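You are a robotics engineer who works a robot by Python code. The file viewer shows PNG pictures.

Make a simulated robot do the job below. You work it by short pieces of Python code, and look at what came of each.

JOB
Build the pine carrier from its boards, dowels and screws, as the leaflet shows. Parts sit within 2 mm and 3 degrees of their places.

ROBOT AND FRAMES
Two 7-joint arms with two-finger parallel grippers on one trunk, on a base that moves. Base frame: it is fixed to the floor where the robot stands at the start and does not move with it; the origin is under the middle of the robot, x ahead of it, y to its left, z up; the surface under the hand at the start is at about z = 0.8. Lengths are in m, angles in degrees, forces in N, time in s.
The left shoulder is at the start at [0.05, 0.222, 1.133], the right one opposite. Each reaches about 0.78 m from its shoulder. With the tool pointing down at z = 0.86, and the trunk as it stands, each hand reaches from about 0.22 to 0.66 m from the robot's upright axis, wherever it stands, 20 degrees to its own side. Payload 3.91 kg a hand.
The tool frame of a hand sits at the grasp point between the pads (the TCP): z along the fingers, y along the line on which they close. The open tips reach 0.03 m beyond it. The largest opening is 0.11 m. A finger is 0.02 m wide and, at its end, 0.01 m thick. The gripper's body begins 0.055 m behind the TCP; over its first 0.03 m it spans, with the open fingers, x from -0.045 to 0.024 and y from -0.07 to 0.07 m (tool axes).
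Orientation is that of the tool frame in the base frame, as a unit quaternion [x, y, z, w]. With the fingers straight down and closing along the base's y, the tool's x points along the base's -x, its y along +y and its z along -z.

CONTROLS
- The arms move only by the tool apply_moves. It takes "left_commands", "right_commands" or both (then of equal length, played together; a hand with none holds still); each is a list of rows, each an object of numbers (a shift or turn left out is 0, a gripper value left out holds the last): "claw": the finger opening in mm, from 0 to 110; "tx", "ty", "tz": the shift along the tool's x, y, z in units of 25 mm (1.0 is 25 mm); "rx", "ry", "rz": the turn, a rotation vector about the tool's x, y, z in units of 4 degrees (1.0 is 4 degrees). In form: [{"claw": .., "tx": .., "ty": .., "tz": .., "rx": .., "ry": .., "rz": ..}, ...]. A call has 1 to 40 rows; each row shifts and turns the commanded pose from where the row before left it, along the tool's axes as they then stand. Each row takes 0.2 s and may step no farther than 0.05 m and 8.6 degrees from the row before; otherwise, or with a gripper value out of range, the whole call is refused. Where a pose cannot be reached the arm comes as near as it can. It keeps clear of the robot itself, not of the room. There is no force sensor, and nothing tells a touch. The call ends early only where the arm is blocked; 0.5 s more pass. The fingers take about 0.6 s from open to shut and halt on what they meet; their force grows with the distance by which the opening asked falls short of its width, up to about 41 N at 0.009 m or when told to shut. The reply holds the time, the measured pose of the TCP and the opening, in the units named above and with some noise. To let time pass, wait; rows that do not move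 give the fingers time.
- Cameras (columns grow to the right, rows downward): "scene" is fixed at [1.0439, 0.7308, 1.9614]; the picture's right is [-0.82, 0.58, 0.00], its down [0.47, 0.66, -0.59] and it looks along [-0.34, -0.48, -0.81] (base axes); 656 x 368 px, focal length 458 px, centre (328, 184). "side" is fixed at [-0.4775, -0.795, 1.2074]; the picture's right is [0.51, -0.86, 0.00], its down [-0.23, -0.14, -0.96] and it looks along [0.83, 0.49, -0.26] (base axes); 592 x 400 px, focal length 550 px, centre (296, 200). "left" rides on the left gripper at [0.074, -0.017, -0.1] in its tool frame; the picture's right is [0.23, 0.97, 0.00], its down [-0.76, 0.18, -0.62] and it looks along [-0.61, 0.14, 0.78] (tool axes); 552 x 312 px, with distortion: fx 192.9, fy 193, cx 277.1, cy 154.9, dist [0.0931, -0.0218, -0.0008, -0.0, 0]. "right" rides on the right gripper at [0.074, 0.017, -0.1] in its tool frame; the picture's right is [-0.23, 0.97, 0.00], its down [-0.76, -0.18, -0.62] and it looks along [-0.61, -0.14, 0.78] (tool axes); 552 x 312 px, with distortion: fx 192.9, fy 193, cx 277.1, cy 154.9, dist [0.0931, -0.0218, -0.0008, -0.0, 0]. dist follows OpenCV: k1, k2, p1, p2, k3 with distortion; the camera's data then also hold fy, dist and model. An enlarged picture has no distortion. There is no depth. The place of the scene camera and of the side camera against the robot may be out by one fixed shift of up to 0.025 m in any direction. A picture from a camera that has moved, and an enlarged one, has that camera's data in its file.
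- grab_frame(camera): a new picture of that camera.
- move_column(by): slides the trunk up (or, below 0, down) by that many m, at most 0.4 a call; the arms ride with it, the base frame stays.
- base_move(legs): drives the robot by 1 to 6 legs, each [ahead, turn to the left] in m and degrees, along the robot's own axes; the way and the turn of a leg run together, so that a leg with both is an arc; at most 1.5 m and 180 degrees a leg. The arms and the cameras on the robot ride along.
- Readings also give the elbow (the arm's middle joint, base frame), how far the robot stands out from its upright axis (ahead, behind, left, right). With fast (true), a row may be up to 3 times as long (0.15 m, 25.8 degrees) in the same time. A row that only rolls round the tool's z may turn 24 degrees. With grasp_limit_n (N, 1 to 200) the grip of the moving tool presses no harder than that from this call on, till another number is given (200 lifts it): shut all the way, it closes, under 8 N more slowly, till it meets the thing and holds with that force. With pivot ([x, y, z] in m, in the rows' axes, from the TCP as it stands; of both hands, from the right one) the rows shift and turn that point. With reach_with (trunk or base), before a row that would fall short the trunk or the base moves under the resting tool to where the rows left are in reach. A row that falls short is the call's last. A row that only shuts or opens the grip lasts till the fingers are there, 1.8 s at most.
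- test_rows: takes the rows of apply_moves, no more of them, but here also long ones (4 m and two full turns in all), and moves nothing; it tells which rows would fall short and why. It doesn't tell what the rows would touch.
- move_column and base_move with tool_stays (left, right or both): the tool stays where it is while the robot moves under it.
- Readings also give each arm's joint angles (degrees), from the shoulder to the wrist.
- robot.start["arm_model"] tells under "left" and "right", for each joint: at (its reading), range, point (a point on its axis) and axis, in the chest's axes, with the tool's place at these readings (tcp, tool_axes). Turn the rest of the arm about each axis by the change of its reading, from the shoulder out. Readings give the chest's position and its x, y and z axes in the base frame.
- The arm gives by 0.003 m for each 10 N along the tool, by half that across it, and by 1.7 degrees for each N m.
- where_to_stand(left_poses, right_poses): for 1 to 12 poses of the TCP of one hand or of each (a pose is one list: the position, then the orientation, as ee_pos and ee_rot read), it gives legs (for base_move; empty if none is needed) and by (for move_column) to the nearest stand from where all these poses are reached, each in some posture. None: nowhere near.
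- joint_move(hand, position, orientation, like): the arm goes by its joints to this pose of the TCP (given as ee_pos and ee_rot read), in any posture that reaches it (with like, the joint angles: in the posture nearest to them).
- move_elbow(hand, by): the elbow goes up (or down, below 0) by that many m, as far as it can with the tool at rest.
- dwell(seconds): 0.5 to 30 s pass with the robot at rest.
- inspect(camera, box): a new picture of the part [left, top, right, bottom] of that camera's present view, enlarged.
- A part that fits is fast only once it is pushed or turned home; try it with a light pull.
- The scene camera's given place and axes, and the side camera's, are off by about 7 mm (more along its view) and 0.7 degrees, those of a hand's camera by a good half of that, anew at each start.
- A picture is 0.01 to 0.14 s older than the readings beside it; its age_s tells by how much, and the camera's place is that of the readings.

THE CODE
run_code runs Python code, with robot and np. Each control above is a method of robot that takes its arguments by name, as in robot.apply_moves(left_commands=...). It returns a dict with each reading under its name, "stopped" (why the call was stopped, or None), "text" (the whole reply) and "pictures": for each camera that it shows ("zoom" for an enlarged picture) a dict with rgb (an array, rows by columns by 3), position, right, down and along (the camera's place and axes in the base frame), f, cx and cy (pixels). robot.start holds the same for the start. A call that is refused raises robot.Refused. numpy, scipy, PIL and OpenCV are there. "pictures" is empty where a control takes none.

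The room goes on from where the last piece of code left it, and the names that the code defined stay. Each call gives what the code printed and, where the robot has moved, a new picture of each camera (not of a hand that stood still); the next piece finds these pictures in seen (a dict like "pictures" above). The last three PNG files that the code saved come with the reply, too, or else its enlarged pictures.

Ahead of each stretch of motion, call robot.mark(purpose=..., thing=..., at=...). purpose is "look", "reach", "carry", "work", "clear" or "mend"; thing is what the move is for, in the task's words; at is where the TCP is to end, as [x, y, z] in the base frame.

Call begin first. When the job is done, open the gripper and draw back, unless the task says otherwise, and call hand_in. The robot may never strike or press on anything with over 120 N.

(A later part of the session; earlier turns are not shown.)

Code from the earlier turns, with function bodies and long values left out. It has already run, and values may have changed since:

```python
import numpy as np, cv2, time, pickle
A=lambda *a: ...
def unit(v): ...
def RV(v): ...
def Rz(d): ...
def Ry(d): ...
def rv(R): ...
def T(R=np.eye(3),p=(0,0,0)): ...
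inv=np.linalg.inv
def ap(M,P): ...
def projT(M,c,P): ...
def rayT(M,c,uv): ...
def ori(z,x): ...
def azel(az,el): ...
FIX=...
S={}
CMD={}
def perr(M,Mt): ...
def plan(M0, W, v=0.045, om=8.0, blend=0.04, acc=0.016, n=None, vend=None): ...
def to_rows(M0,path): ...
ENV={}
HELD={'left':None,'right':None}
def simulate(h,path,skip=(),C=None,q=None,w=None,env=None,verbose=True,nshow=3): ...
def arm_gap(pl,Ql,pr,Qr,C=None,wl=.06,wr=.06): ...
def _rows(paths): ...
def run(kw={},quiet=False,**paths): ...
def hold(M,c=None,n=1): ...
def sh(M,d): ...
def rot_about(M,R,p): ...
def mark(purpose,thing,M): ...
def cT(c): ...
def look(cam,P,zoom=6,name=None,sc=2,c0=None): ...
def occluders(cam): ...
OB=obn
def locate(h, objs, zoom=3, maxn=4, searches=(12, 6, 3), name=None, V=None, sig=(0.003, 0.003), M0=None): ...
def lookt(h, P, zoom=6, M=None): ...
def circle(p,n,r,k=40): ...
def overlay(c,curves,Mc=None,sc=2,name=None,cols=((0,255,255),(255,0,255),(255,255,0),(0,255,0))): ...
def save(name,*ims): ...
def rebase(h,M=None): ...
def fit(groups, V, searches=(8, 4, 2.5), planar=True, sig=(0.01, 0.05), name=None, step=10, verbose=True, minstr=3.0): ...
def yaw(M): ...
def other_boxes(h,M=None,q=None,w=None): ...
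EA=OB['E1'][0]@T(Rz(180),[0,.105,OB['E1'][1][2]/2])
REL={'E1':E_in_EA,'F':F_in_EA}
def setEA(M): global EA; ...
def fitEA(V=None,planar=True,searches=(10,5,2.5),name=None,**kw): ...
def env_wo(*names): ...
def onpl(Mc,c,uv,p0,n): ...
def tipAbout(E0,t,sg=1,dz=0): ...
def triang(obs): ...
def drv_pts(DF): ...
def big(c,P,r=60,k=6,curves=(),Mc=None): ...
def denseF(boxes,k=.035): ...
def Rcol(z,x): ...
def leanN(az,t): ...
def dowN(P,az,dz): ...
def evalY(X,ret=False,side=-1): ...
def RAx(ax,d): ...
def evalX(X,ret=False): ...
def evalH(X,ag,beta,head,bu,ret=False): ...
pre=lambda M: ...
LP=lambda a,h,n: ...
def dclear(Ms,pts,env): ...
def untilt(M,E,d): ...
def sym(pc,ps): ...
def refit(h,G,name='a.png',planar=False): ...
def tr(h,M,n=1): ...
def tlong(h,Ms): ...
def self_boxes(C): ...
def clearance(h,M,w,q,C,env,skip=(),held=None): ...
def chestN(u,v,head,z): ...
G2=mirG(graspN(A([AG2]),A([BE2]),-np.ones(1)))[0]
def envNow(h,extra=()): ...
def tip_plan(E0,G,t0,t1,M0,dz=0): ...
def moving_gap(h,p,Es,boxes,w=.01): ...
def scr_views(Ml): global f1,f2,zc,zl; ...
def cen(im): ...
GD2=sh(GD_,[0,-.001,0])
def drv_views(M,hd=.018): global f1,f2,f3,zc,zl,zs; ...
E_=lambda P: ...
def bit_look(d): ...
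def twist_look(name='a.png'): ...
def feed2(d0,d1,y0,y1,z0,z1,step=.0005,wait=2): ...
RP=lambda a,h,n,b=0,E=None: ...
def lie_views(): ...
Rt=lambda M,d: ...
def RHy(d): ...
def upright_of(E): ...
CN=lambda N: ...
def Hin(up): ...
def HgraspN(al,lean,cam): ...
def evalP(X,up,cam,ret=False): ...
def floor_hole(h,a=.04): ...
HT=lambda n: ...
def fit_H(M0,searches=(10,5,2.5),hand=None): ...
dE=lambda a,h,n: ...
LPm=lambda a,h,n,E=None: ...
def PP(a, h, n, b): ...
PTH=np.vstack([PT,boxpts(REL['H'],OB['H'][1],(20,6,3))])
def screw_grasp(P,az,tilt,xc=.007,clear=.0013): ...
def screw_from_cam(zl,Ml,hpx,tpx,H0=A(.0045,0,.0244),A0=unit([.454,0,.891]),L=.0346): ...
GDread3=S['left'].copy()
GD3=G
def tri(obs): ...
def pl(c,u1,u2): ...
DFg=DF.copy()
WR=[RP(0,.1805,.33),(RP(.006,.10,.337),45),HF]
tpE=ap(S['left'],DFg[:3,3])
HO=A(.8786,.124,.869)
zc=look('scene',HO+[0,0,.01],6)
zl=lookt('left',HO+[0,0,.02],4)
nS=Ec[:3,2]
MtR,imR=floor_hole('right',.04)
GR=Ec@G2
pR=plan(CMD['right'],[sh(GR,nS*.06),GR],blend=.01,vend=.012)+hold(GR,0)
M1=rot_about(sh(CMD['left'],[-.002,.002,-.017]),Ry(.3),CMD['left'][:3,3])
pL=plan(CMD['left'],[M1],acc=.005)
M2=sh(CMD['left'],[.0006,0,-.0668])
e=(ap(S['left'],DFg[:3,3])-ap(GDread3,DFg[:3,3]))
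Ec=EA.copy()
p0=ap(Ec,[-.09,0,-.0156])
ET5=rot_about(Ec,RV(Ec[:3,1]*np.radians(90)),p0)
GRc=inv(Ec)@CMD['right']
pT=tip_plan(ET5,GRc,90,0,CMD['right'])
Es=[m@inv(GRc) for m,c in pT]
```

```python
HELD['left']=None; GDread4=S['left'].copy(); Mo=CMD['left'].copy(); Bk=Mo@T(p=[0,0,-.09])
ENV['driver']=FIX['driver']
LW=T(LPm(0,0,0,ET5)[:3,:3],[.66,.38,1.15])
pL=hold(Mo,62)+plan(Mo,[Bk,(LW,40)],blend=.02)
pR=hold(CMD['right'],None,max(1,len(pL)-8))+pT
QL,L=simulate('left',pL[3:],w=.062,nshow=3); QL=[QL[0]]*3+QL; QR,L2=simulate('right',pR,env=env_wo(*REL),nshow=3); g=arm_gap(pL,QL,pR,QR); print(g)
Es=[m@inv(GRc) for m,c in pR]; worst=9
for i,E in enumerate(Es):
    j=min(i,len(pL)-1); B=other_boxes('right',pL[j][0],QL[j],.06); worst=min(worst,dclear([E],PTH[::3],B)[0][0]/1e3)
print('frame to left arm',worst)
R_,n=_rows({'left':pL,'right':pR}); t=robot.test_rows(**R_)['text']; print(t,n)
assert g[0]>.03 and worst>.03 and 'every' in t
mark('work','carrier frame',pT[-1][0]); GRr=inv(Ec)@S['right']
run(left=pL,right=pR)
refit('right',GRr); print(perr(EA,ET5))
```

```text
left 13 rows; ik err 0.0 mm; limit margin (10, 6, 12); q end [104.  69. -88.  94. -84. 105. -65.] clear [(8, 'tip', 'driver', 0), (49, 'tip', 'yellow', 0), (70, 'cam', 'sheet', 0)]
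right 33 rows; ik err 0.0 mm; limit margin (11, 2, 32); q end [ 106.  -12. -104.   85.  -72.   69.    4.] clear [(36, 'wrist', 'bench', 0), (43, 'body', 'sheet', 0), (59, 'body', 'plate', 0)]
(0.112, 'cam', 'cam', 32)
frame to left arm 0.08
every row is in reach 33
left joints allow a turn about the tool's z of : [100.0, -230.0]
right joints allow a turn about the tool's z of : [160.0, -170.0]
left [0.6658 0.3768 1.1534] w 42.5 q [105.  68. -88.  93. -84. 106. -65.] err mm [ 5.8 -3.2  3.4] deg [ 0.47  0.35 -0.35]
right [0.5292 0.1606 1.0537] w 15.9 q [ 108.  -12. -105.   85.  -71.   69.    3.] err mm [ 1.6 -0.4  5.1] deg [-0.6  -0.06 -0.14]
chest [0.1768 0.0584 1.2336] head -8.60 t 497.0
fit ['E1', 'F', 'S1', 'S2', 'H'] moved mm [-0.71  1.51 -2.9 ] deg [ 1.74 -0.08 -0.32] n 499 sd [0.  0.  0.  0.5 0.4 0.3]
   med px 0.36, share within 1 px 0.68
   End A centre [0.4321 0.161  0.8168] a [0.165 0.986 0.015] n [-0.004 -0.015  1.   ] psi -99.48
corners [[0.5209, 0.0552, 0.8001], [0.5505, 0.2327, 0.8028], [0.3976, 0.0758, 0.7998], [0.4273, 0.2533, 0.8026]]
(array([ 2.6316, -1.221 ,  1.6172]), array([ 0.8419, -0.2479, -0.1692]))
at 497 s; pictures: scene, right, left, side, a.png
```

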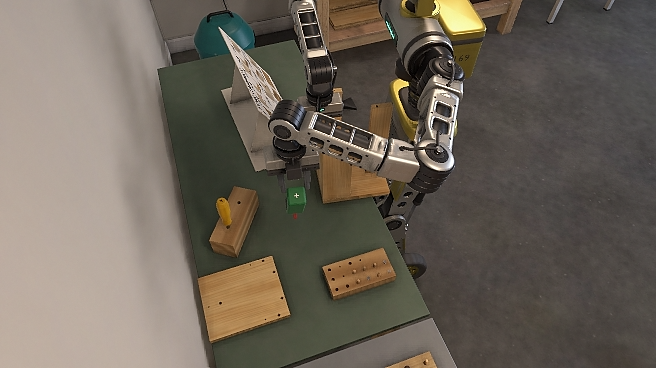

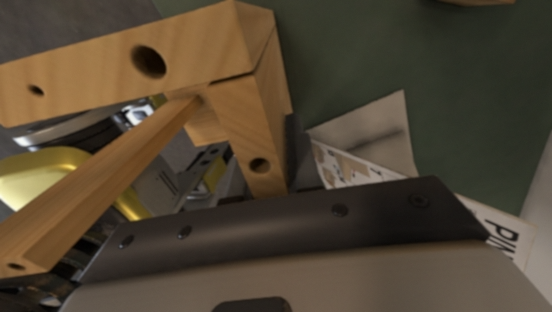

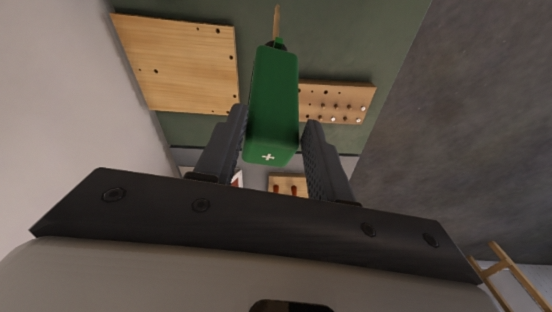

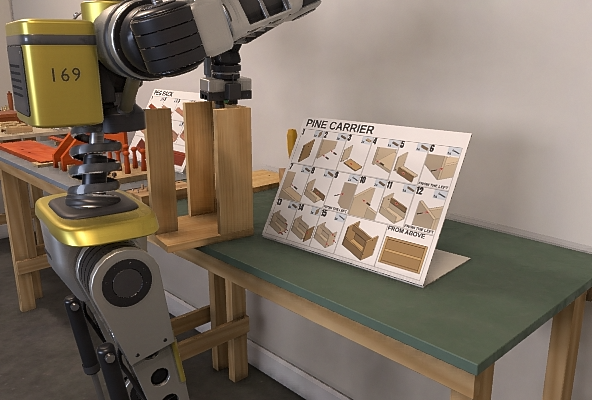

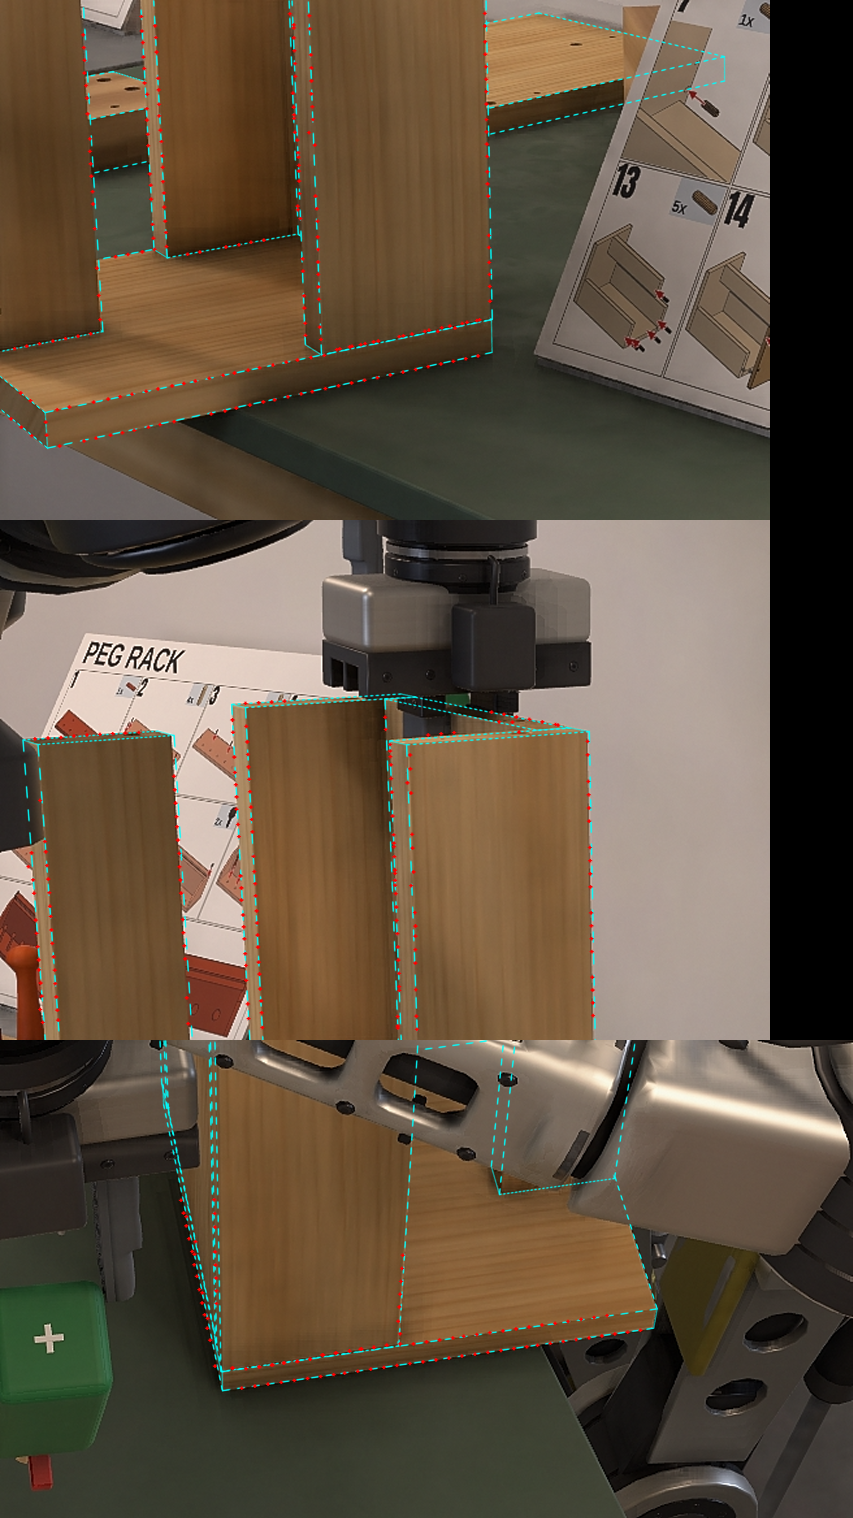

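```python
P=S['left'][:3,3]
z1=look('scene',P+[0,0,-.06],4); z2=look('scene',[.85,.2,.87],4); z3=lookt('left',ap(S['left'],[.02,0,.06]),2); z4=look('side',P+[0,0,-.06],4); z5=lookt('right',P+[0,0,-.1],2)
save('a.png',np.hstack([z1['rgb'],z2['rgb']]),np.hstack([z3['rgb'],z5['rgb']]),z4['rgb']); save('b.png',overlay(z3,[],sc=2.5))
```

```text
at 497 s; pictures: a.png, b.png
```

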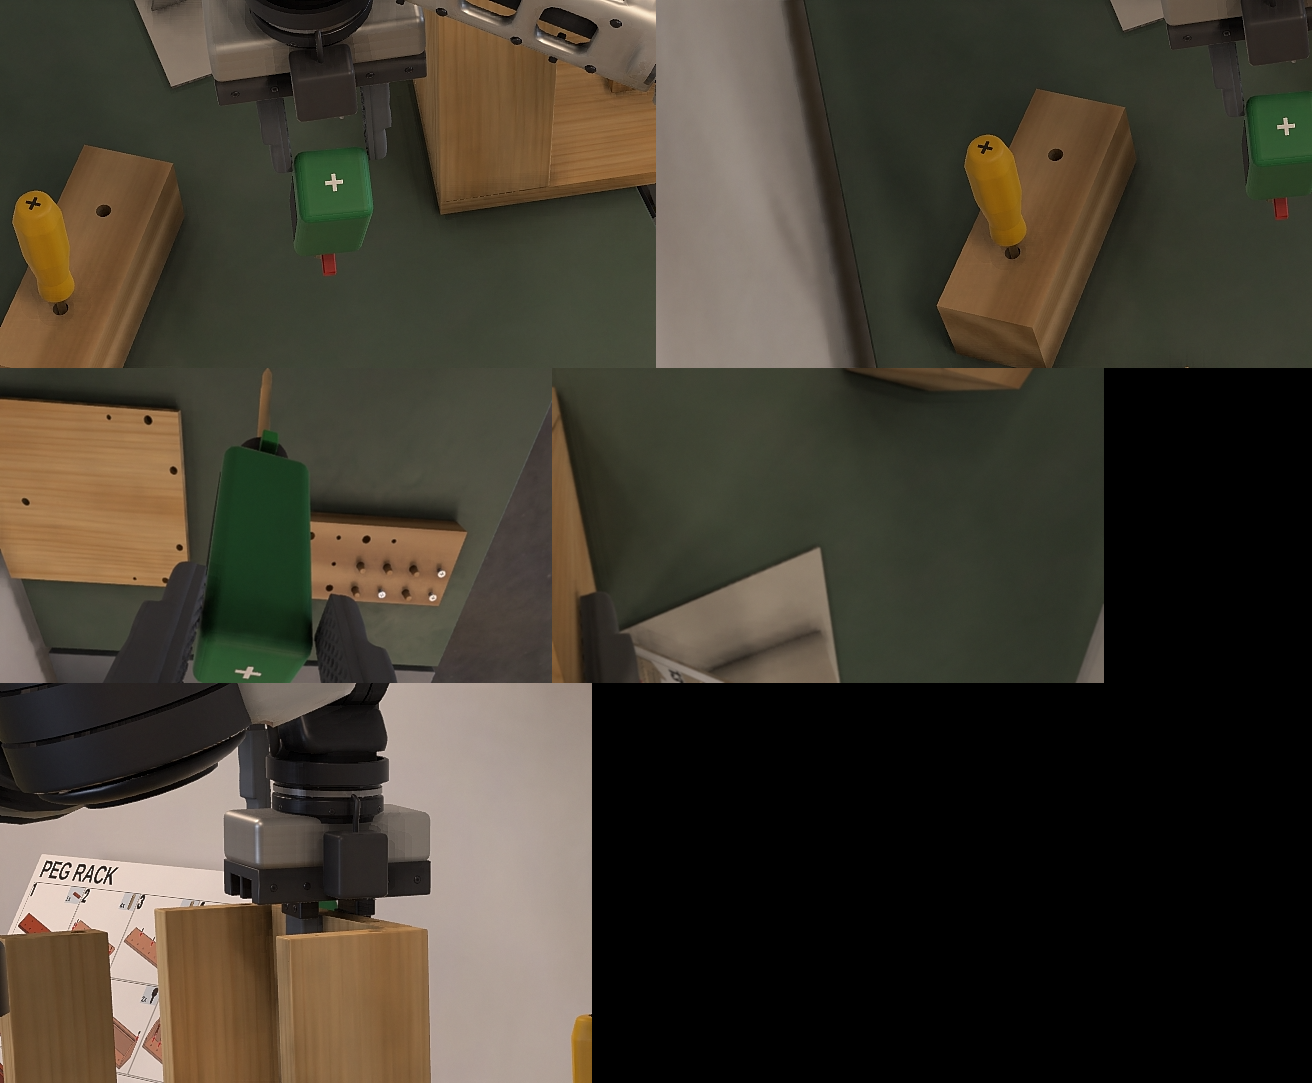

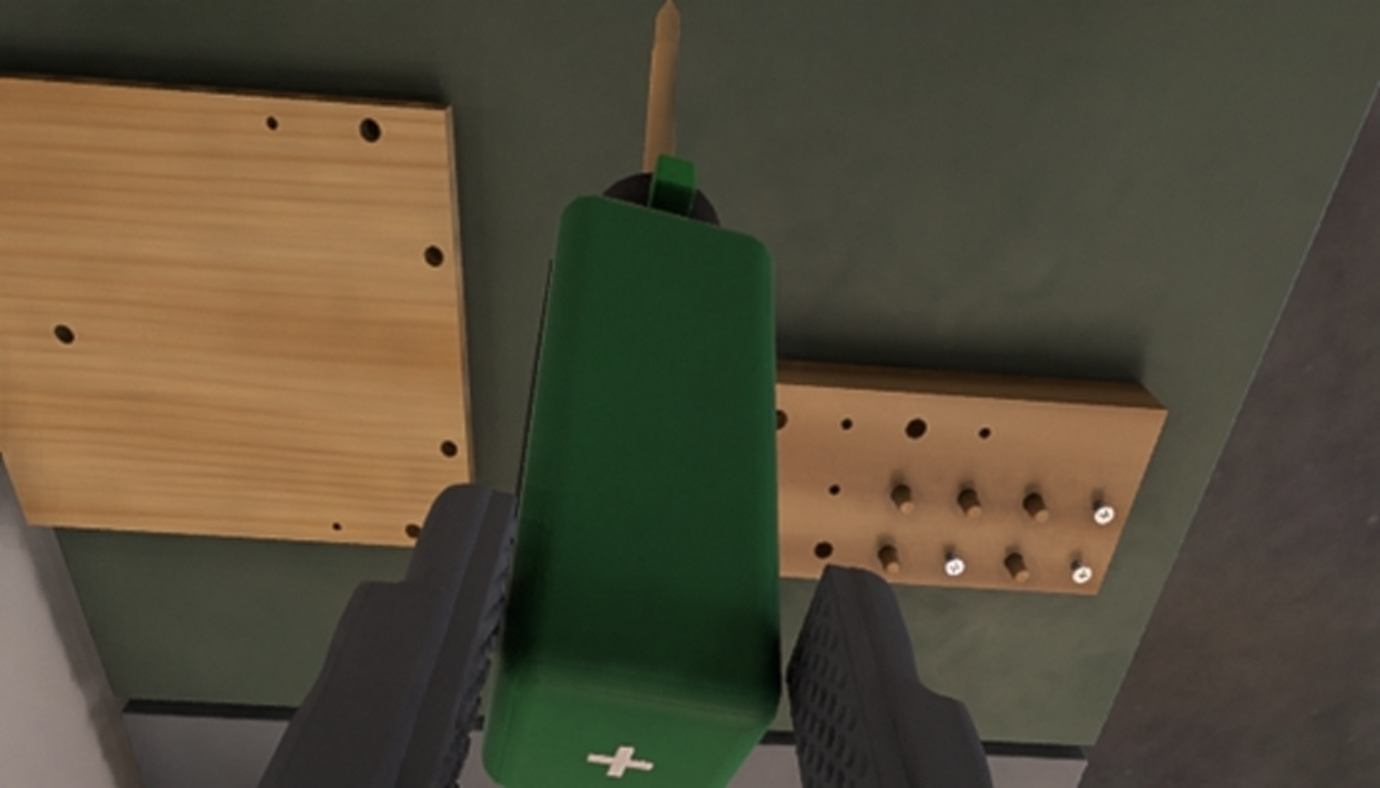

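```python
pts=A([[381,90],[469,107],[376,327],[281,306],[399,155],[356,253]])
X=onpl(cT(z2),z2,pts,[0,0,.869],[0,0,1]); print(X.round(4)); print('sides',np.linalg.norm(X[1]-X[0]),np.linalg.norm(X[2]-X[1]))
c=X[:4].mean(0); d=unit((X[2]+X[3])-(X[0]+X[1])); ang=np.degrees(np.arctan2(d[1],d[0]))-90; print(c,ang)
OB['HO']=(T(Rz(ang),[c[0],c[1],.8344]),A(.07,.19,.069)); V=[look('scene',c,5)]; V[0]['occ']=occluders('scene'); fit([['HO']],V,searches=(6,3),name='b.png'); print(OB['HO'][0][:3,3],yaw(OB['HO'][0]))
# start pose of the holder from the first picture
c0=dict(robot.start['pictures']['scene']); c0['cam']='scene'
Ml=locate('left',['B','E2']); z3=lookt('left',ap(Ml,[.02,0,.08]),1.6,Ml); z1=look('scene',P+[0,0,-.06],6)
save('a.png',overlay(z3,[],sc=2),overlay(z1,[],sc=1.7))
```

```text
[[0.7943 0.1288 0.869 ]
 [0.7363 0.1659 0.869 ]
 [0.8411 0.3241 0.869 ]
 [0.8991 0.2863 0.869 ]
 [0.7948 0.1907 0.869 ]
 [0.8417 0.2618 0.869 ]]
sides 0.06888438561120357 0.1897784067930795
[0.8177 0.2263 0.869 ] -33.59069773146072
fit ['HO'] moved mm [ 0.16 -0.54  0.  ] deg [0.   0.   0.09] n 98 sd [0.  0.1 0.  0.  0.  0.7]
   med px 0.18, share within 1 px 0.98
[0.8179 0.2257 0.8344] -33.50077091109763
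locate left seen-read mm [ 0.8  -1.8   0.02] deg [ 0.05  0.29 -0.13] n 187 med 0.18 sd [0.5  0.49 0.2  1.39 1.05 0.41]
at 497 s; pictures: b.png, a.png
```

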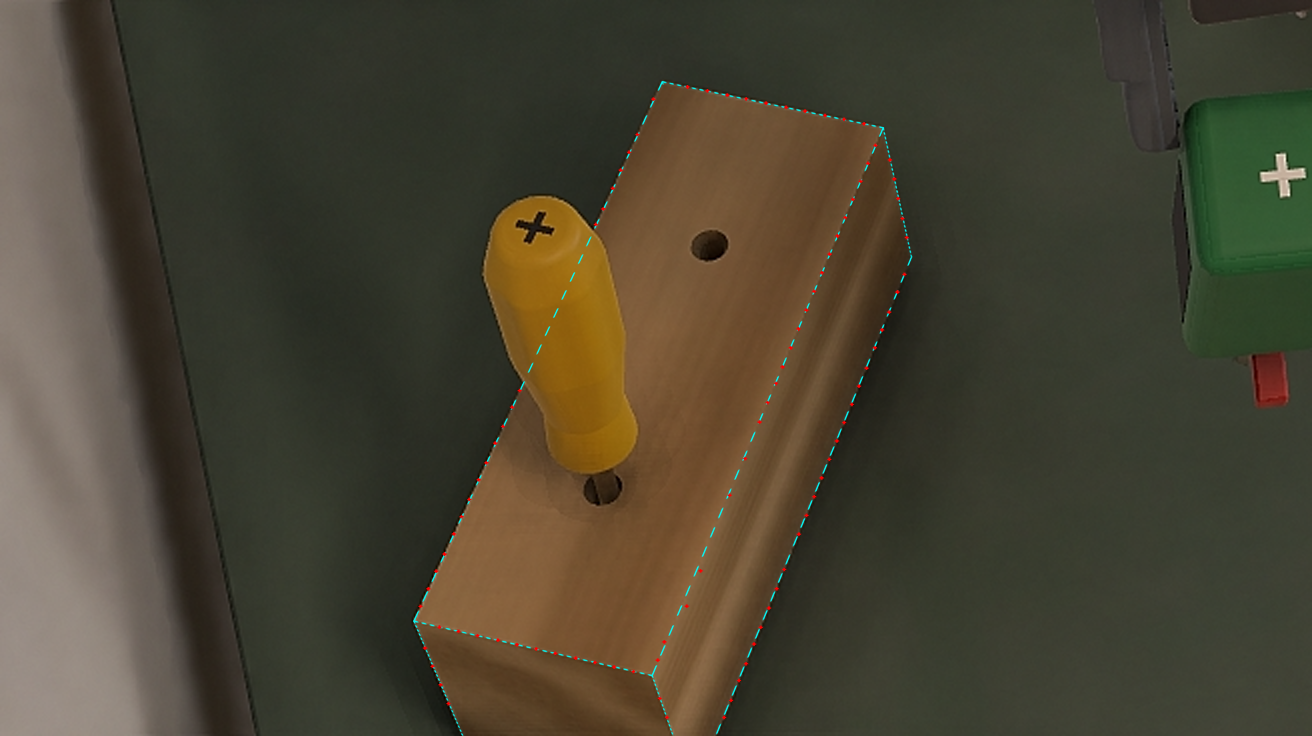

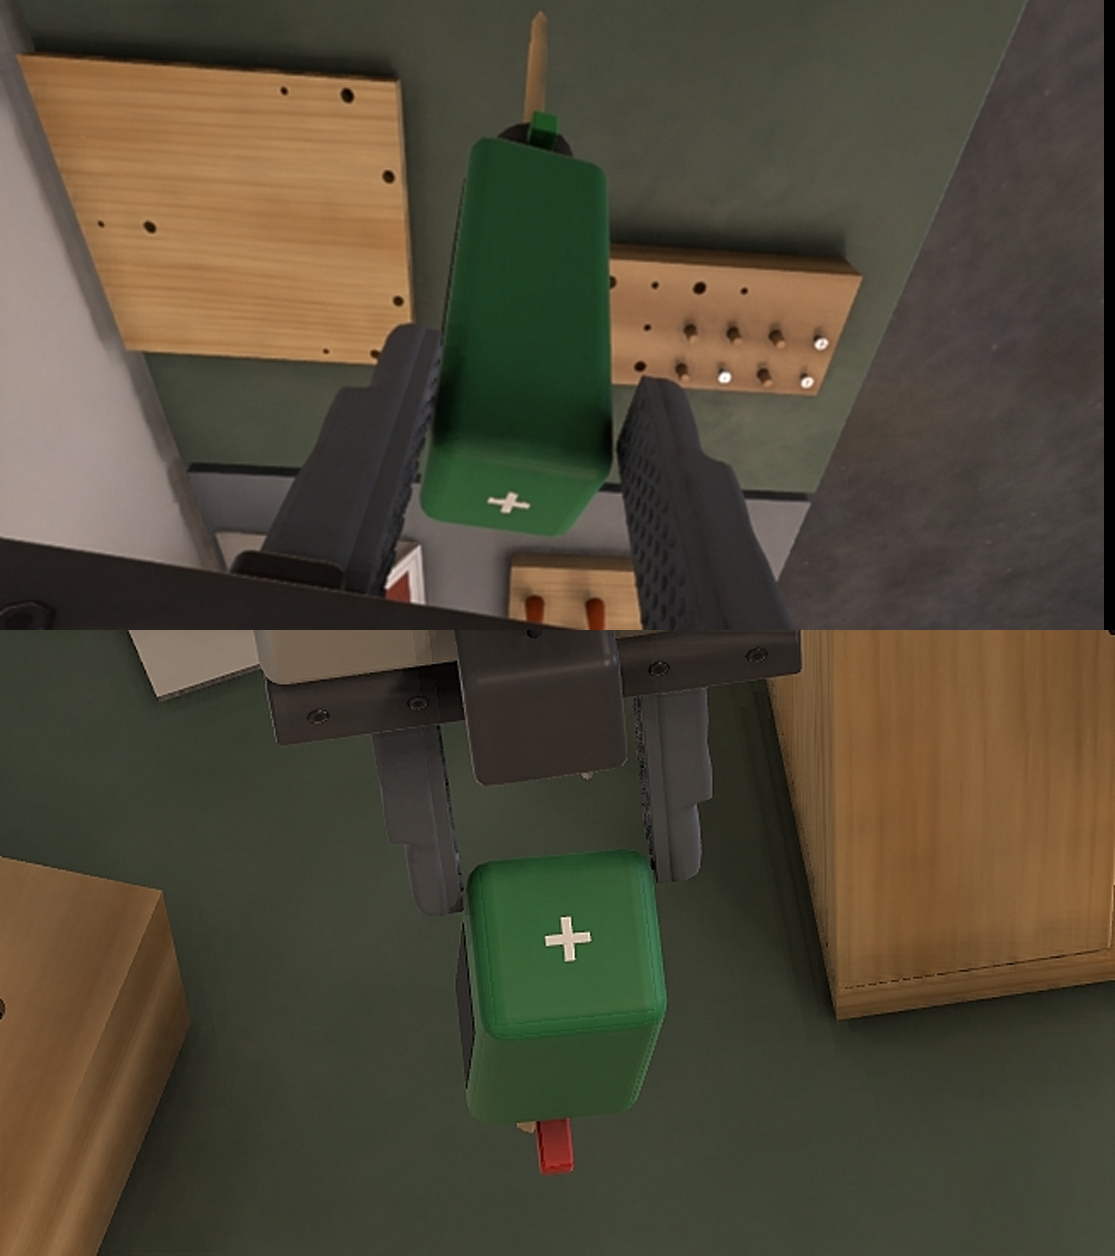

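```python
Pc,r=triang([(z3,A([508,502])/2-.25),(z1,A([568,308])/1.7-.2)]); print('cross',Pc,r,'in tool',ap(inv(Ml),Pc)*1e3)
Mc=z3['M']; d=rayT(Mc,z3,A([540,12])/2)[0]; o=Mc[:3,3]
for Ld in (.212,.218,.222,.226):
    b=(o-Pc)@d; t=-b+np.sqrt(b*b-((o-Pc)@(o-Pc)-Ld**2)); Pt=o+d*t; print(Ld,'tip',Pt.round(4),'axis',unit(Pt-Pc).round(3),'tool',(ap(inv(Ml),Pt)*1e3).round(1),'scene px',(projT(cT(z1),z1,Pt)[0]*1.7).round()+[0,630])
print(FIX['driver'], (GD2@DFg)[:3,3])
```

```text
cross [0.67   0.4017 1.1308] [1.18, 1.18] in tool [-26.7512   0.9844  22.806 ]
0.212 tip [0.6676 0.3162 0.9368] axis [-0.011 -0.403 -0.915] tool [ 59.3 -13.7 216. ] scene px [ 518. 1105.]
0.218 tip [0.6676 0.3165 0.9302] axis [-0.011 -0.391 -0.92 ] tool [ 59.  -13.7 222.7] scene px [ 520. 1119.]
0.222 tip [0.6675 0.3167 0.9257] axis [-0.011 -0.383 -0.924] tool [ 58.8 -13.7 227.1] scene px [ 522. 1129.]
0.226 tip [0.6675 0.3169 0.9213] axis [-0.011 -0.375 -0.927] tool [ 58.6 -13.6 231.5] scene px [ 523. 1138.]
(array([[1.    , 0.    , 0.    , 0.88  ],
       [0.    , 1.    , 0.    , 0.124 ],
       [0.    , 0.    , 1.    , 0.9485],
       [0.    , 0.    , 0.    , 1.    ]]), array([0.048, 0.04 , 0.159])) [0.88   0.1232 0.806 ]
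at 497 s; pictures: none, as the robot has not moved
```

```python
mark('mend','driver',S['left'])
p0=ap(EA,[-.09,0,-.0156]); Rn=rot_about(sh(CMD['right'],[0,0,.002]),RV(EA[:3,1]*np.radians(.85)),p0); print(perr(Rn,CMD['right']))
run(left=hold(CMD['left'],0,2),right=plan(CMD['right'],[Rn],n=2))
Ml=locate('left',['B','E2']); z3=lookt('left',ap(Ml,[.02,0,.08]),1.6,Ml); z1=look('scene',P+[0,0,-.06],6)
save('a.png',overlay(z3,[],sc=2),overlay(z1,[],sc=1.7))
refit('right',inv(ET5)@S['right'],name=None)
```

```text
(array([0.6135, 3.6536, 0.4074]), array([-0.8384,  0.1401, -0.0016]))
left joints allow a turn about the tool's z of : [100.0, -230.0]
right joints allow a turn about the tool's z of : [150.0, -170.0]
left [0.6657 0.3766 1.1536] w 41.6 q [105.  68. -88.  93. -84. 106. -65.] err mm [ 5.7 -3.4  3.6] deg [ 0.54  0.44 -0.35]
right [0.5286 0.1636 1.0505] w 15.9 q [ 108.  -14. -105.   84.  -70.   70.    3.] err mm [ 0.5 -1.1  1.5] deg [-0.65 -0.17 -0.04]
chest [0.1768 0.058  1.2335] head -8.60 t 497.9
locate left seen-read mm [ 1.49 -1.88  0.11] deg [-0.04  0.39 -0.09] n 253 med 0.25 sd [0.36 0.45 0.17 1.33 0.77 0.32]
fit ['E1', 'F', 'S1', 'S2', 'H'] moved mm [ 1.97 -0.9   0.43] deg [ 0.14 -0.17  0.01] n 520 sd [0.  0.  0.  0.5 0.4 0.3]
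   med px 0.38, share within 1 px 0.67
   End A centre [0.4317 0.1613 0.8158] a [0.162 0.987 0.003] n [-0.003 -0.002  1.   ] psi -99.30
corners [[0.5208, 0.0555, 0.8002], [0.5499, 0.2332, 0.8007], [0.3975, 0.0757, 0.7999], [0.4266, 0.2534, 0.8004]]
at 498 s; pictures: scene, right, side, a.png
```

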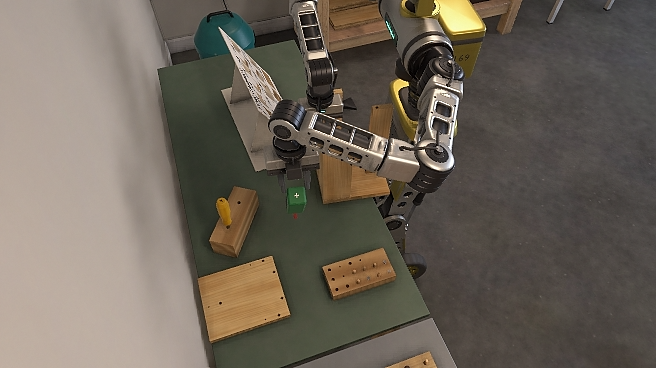

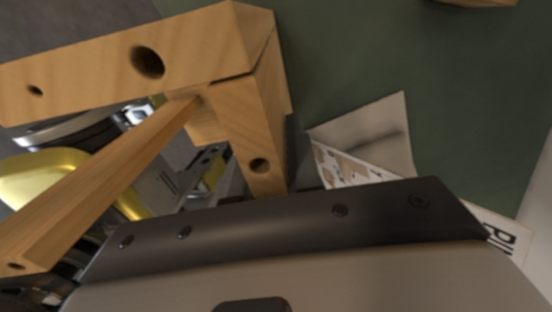

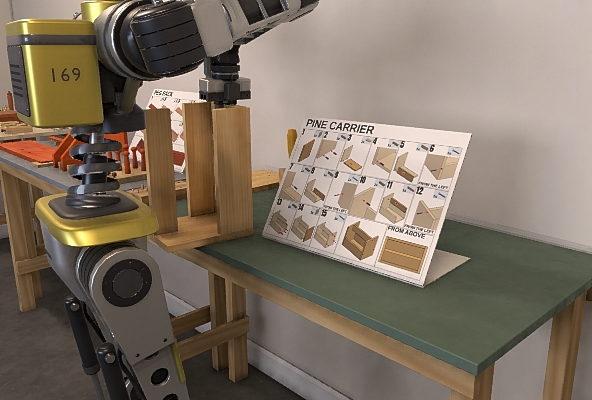

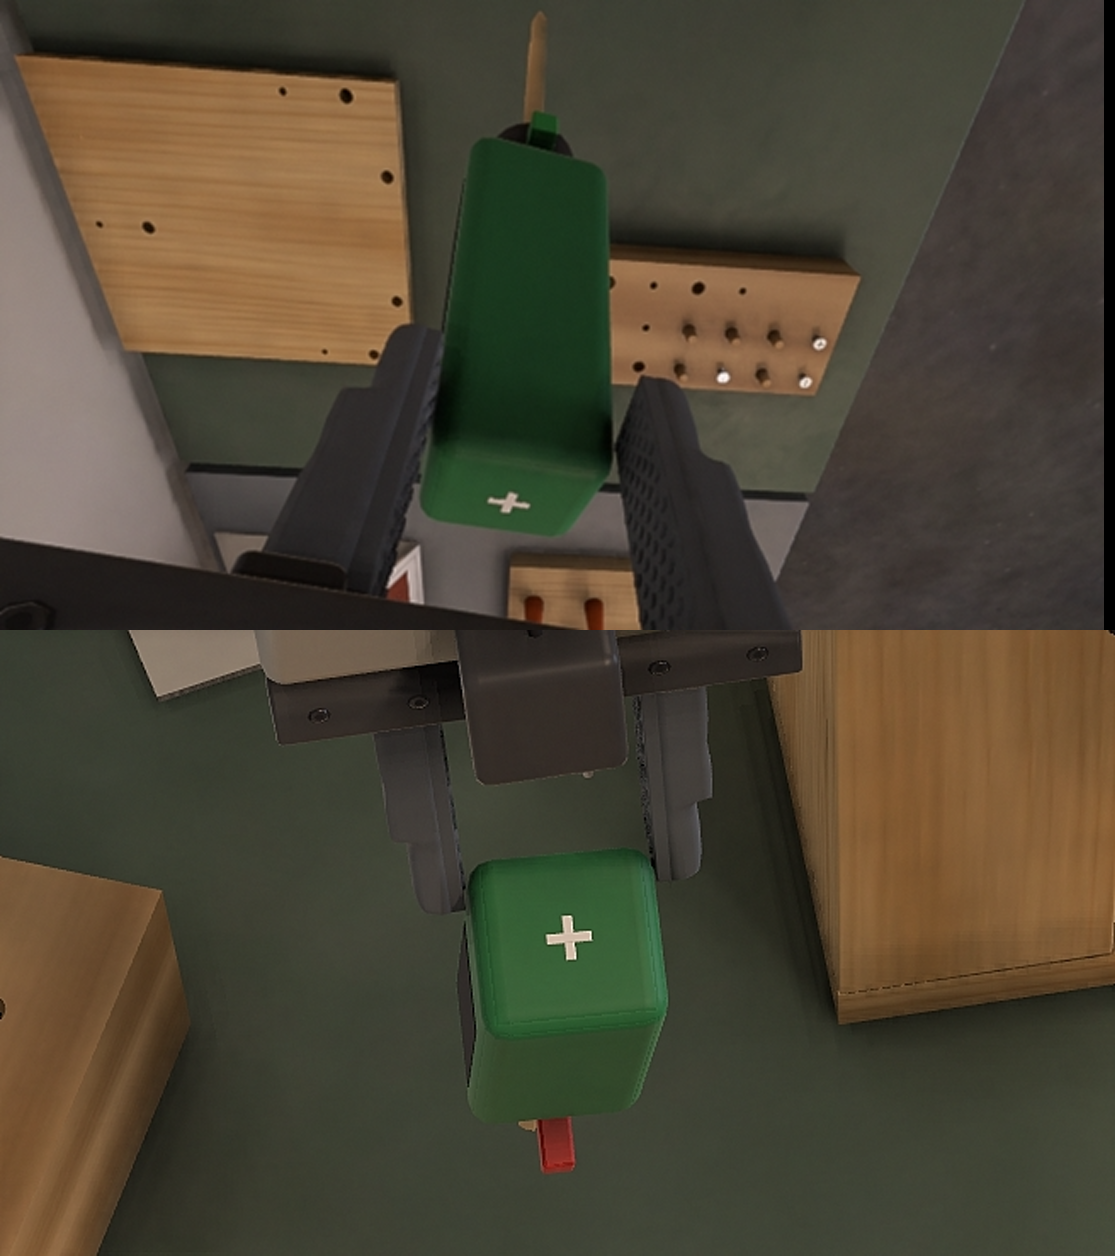

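```python
ET5,_=upright_of(EA); setEA(ET5); ENV.update({k:OB[k] for k in REL})
def set_holder(M):
    OB['HO']=(M,OB['HO'][1]); ENV['holder']=OB['HO']; y=ap(M,[0,.0425,0]); ENV['yellow']=(T(M[:3,:3],[y[0],y[1],.9335]),A(.034,.034,.129))
    d=ap(M,[0,-.0418,0]); FIX['driver']=(T(M[:3,:3],[d[0],d[1],.9485]),A(.05,.044,.159)); return A(d[0],d[1],.869)
HOLE=set_holder(OB['HO'][0]); ENV.pop('driver',None)
tipt=A(.0588,-.0137,.2271); crt=A(-.0268,.001,.0228); DH=T(ori(tipt-crt,[1,0,0]),tipt); hpH=drv_pts(DH); HELD['left']=hpH
rebase('left',Ml); offL=Ml[:3,3]-S['left'][:3,3]
DD=lambda z:T(ori([0,0,-1],azel(146.5,0)),[HOLE[0],HOLE[1],z])@inv(DH)
W=[T(CMD['left'][:3,:3]@RV(rv(CMD['left'][:3,:3].T@DD(.9)[:3,:3])*.6),CMD['left'][:3,3]*.4+DD(.93)[:3,3]*.6),DD(.915),DD(.884)]
p=plan(CMD['left'],W,v=.025,om=5,acc=.006,blend=.015); Q,L=simulate('left',p,nshow=5); g=arm_gap(p,Q,[(S['right'],None)],[S['rightq']]); print(g)
t=robot.test_rows(left_commands=to_rows(CMD['left'],p))['text']; print(t); assert 'every' in t and L[0][0]>.008 and g[0]>.03
mark('mend','driver',DD(.806))
run(left=p)
Ml=locate('left',['HO','E2'],name='b.png'); z3=lookt('left',ap(Ml,DH[:3,3]),4,Ml); z1=look('scene',HOLE+[0,0,.03],6); z1b=look('scene',HOLE+[0,0,.22],6)
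cv=[circle(HOLE,[0,0,1],.005,16),ap(Ml@DH,[[0,0,0],[0,0,-.03],[0,0,-.06],[0,0,-.222]])]
save('a.png',overlay(z3,cv,sc=1.5),np.hstack([overlay(z1,cv,sc=1.2),overlay(z1b,cv,sc=1.2)]))
```

```text
left 28 rows; ik err 0.0 mm; limit margin (9, 6, 0); q end [  96.   48.  -88.   90.  -97.   76. -161.] clear [(15, 'held', 'holder', 27), (32, 'held', 'yellow', 20), (84, 'held', 'bench', 27), (116, 'cam', 'S2', 27), (121, 'cam', 'F', 27)]
(0.047, 'cam', 'cam', 27)
every row is in reach
left joints allow a turn about the tool's z of : [10.0, -330.0]
left [0.7619 0.2117 1.1187] w 41.6 q [  97.   50.  -89.   92.  -96.   76. -161.] err mm [-3.6  4.5  2.1] deg [-0.05 -0.45 -0.12]
chest [0.1766 0.0581 1.2303] head -8.60 t 503.7
locate left seen-read mm [-1.08 -4.1  -1.69] deg [ 0.13 -0.22  0.12] n 127 med 0.06 sd [0.42 0.38 0.32 1.22 1.4  0.72]
at 504 s; pictures: scene, left, side, b.png, a.png
```

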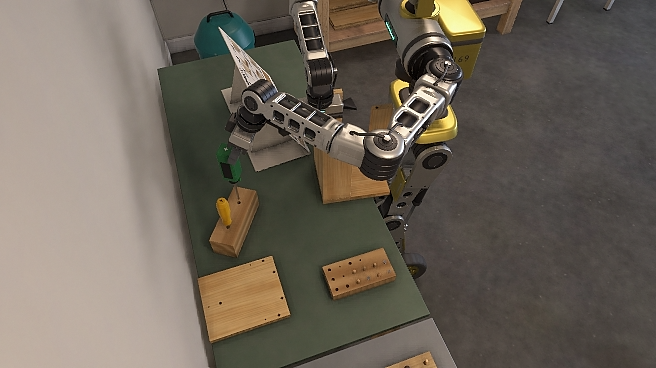

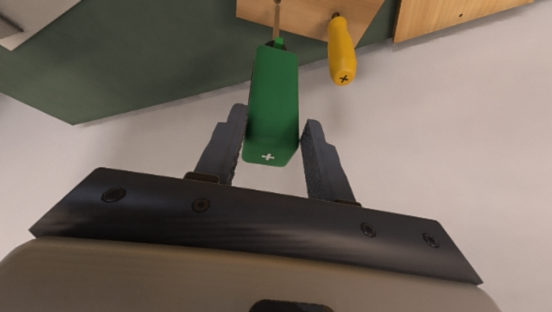

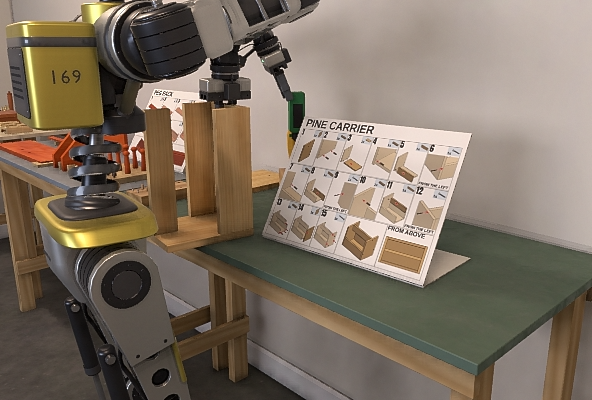

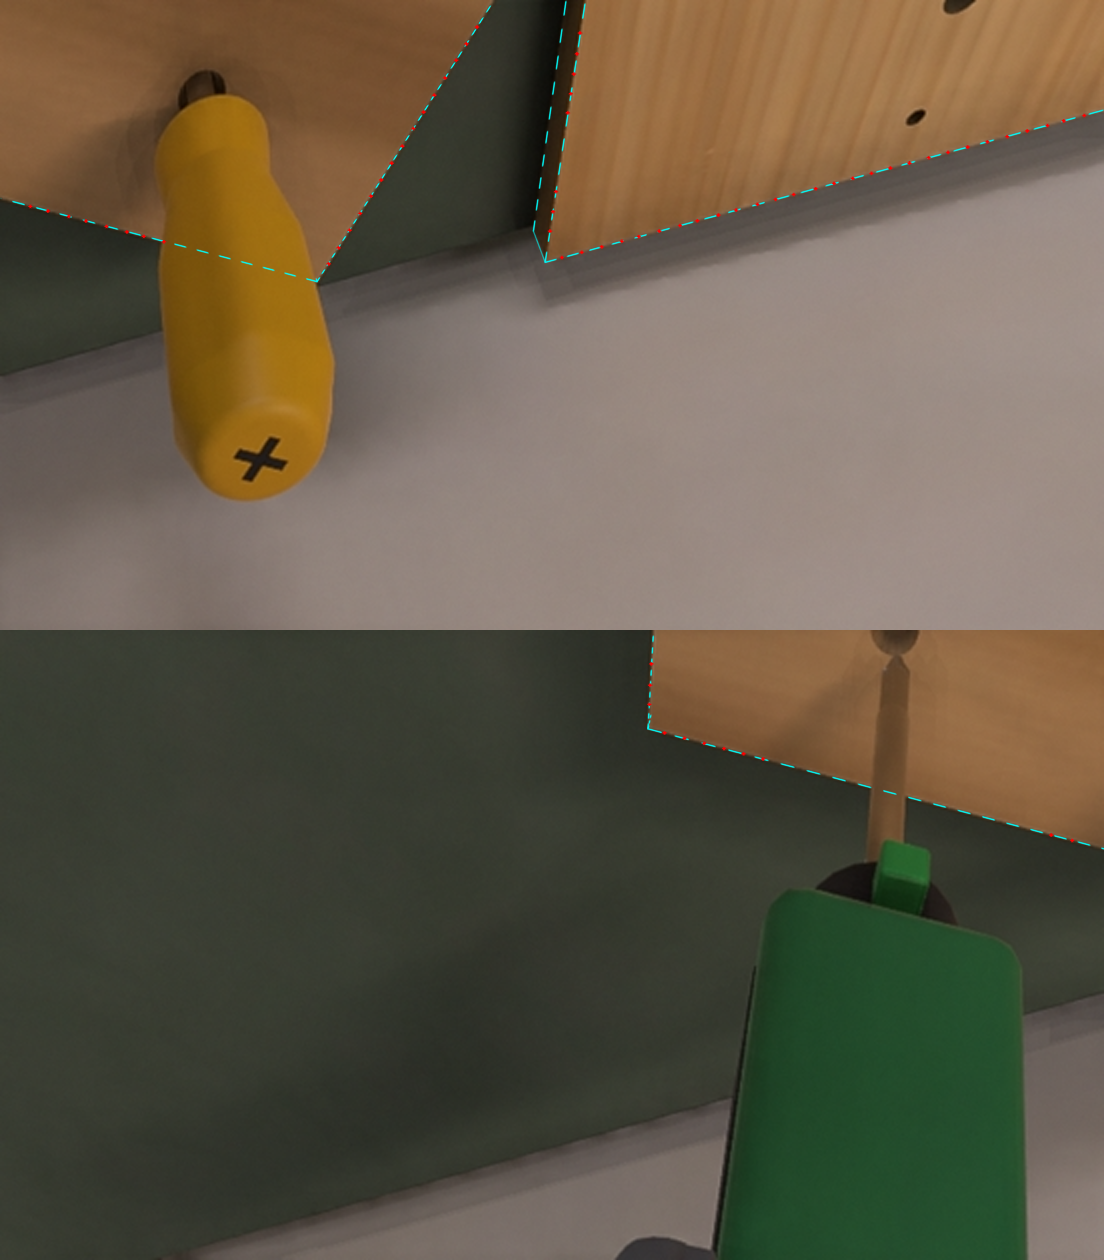

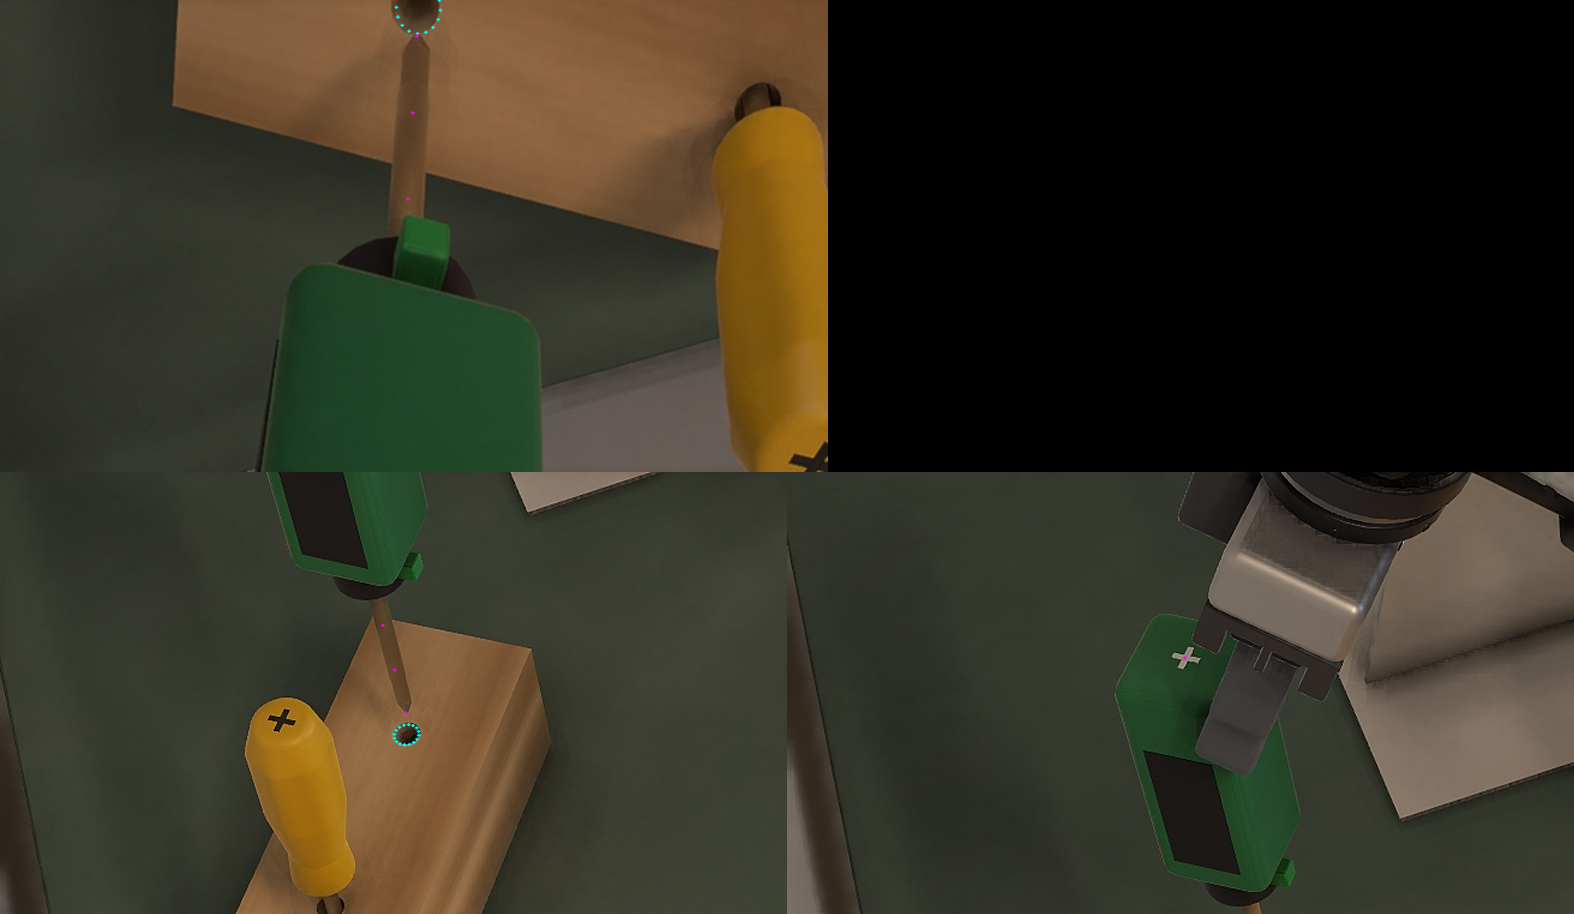

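```python
print('tip-hole',(ap(Ml,DH[:3,3])-HOLE)*1e3,(Ml@DH)[:3,2].round(3))
rebase('left',Ml); offL=Ml[:3,3]-S['left'][:3,3]
p=plan(CMD['left'],[DD(.872),DD(.8065)],v=.012,acc=.004,blend=.004); Q,L=simulate('left',p,nshow=6); print(arm_gap(p,Q,[(S['right'],None)],[S['rightq']]))
run(left=p); print('tip by reading',(ap(sh(S['left'],offL),DH[:3,3])-HOLE)*1e3)
z1=look('scene',HOLE+[0,0,.08],4); save('a.png',overlay(z1,[circle(HOLE,[0,0,1],.005,16),np.array([HOLE+[0,0,.159]])],sc=1.6))
```

```text
tip-hole [-1.9673  0.7628 15.7688] [ 0.012  0.001 -1.   ]
left 9 rows; ik err 0.0 mm; limit margin (11, 7, 1); q end [  89.   49.  -92.   91. -102.   67. -159.] clear [(-33, 'held', 'holder', 6), (6, 'held', 'bench', 8), (41, 'tip', 'yellow', 8), (46, 'held', 'yellow', 2), (79, 'cam', 'S2', 8), (86, 'cam', 'F', 8)]
(0.041, 'fore', 'cam', 8)
left joints allow a turn about the tool's z of : [10.0, -340.0]
left [0.7691 0.21   1.0398] w 41.6 q [  89.   49.  -91.   90. -102.   68. -160.] err mm [3.6 2.8 0.7] deg [-0.26  0.21  0.26]
chest [0.1767 0.058  1.2304] head -8.60 t 505.8
tip by reading [  1.7782  -2.191  -63.4967]
at 506 s; pictures: scene, left, side, a.png
```

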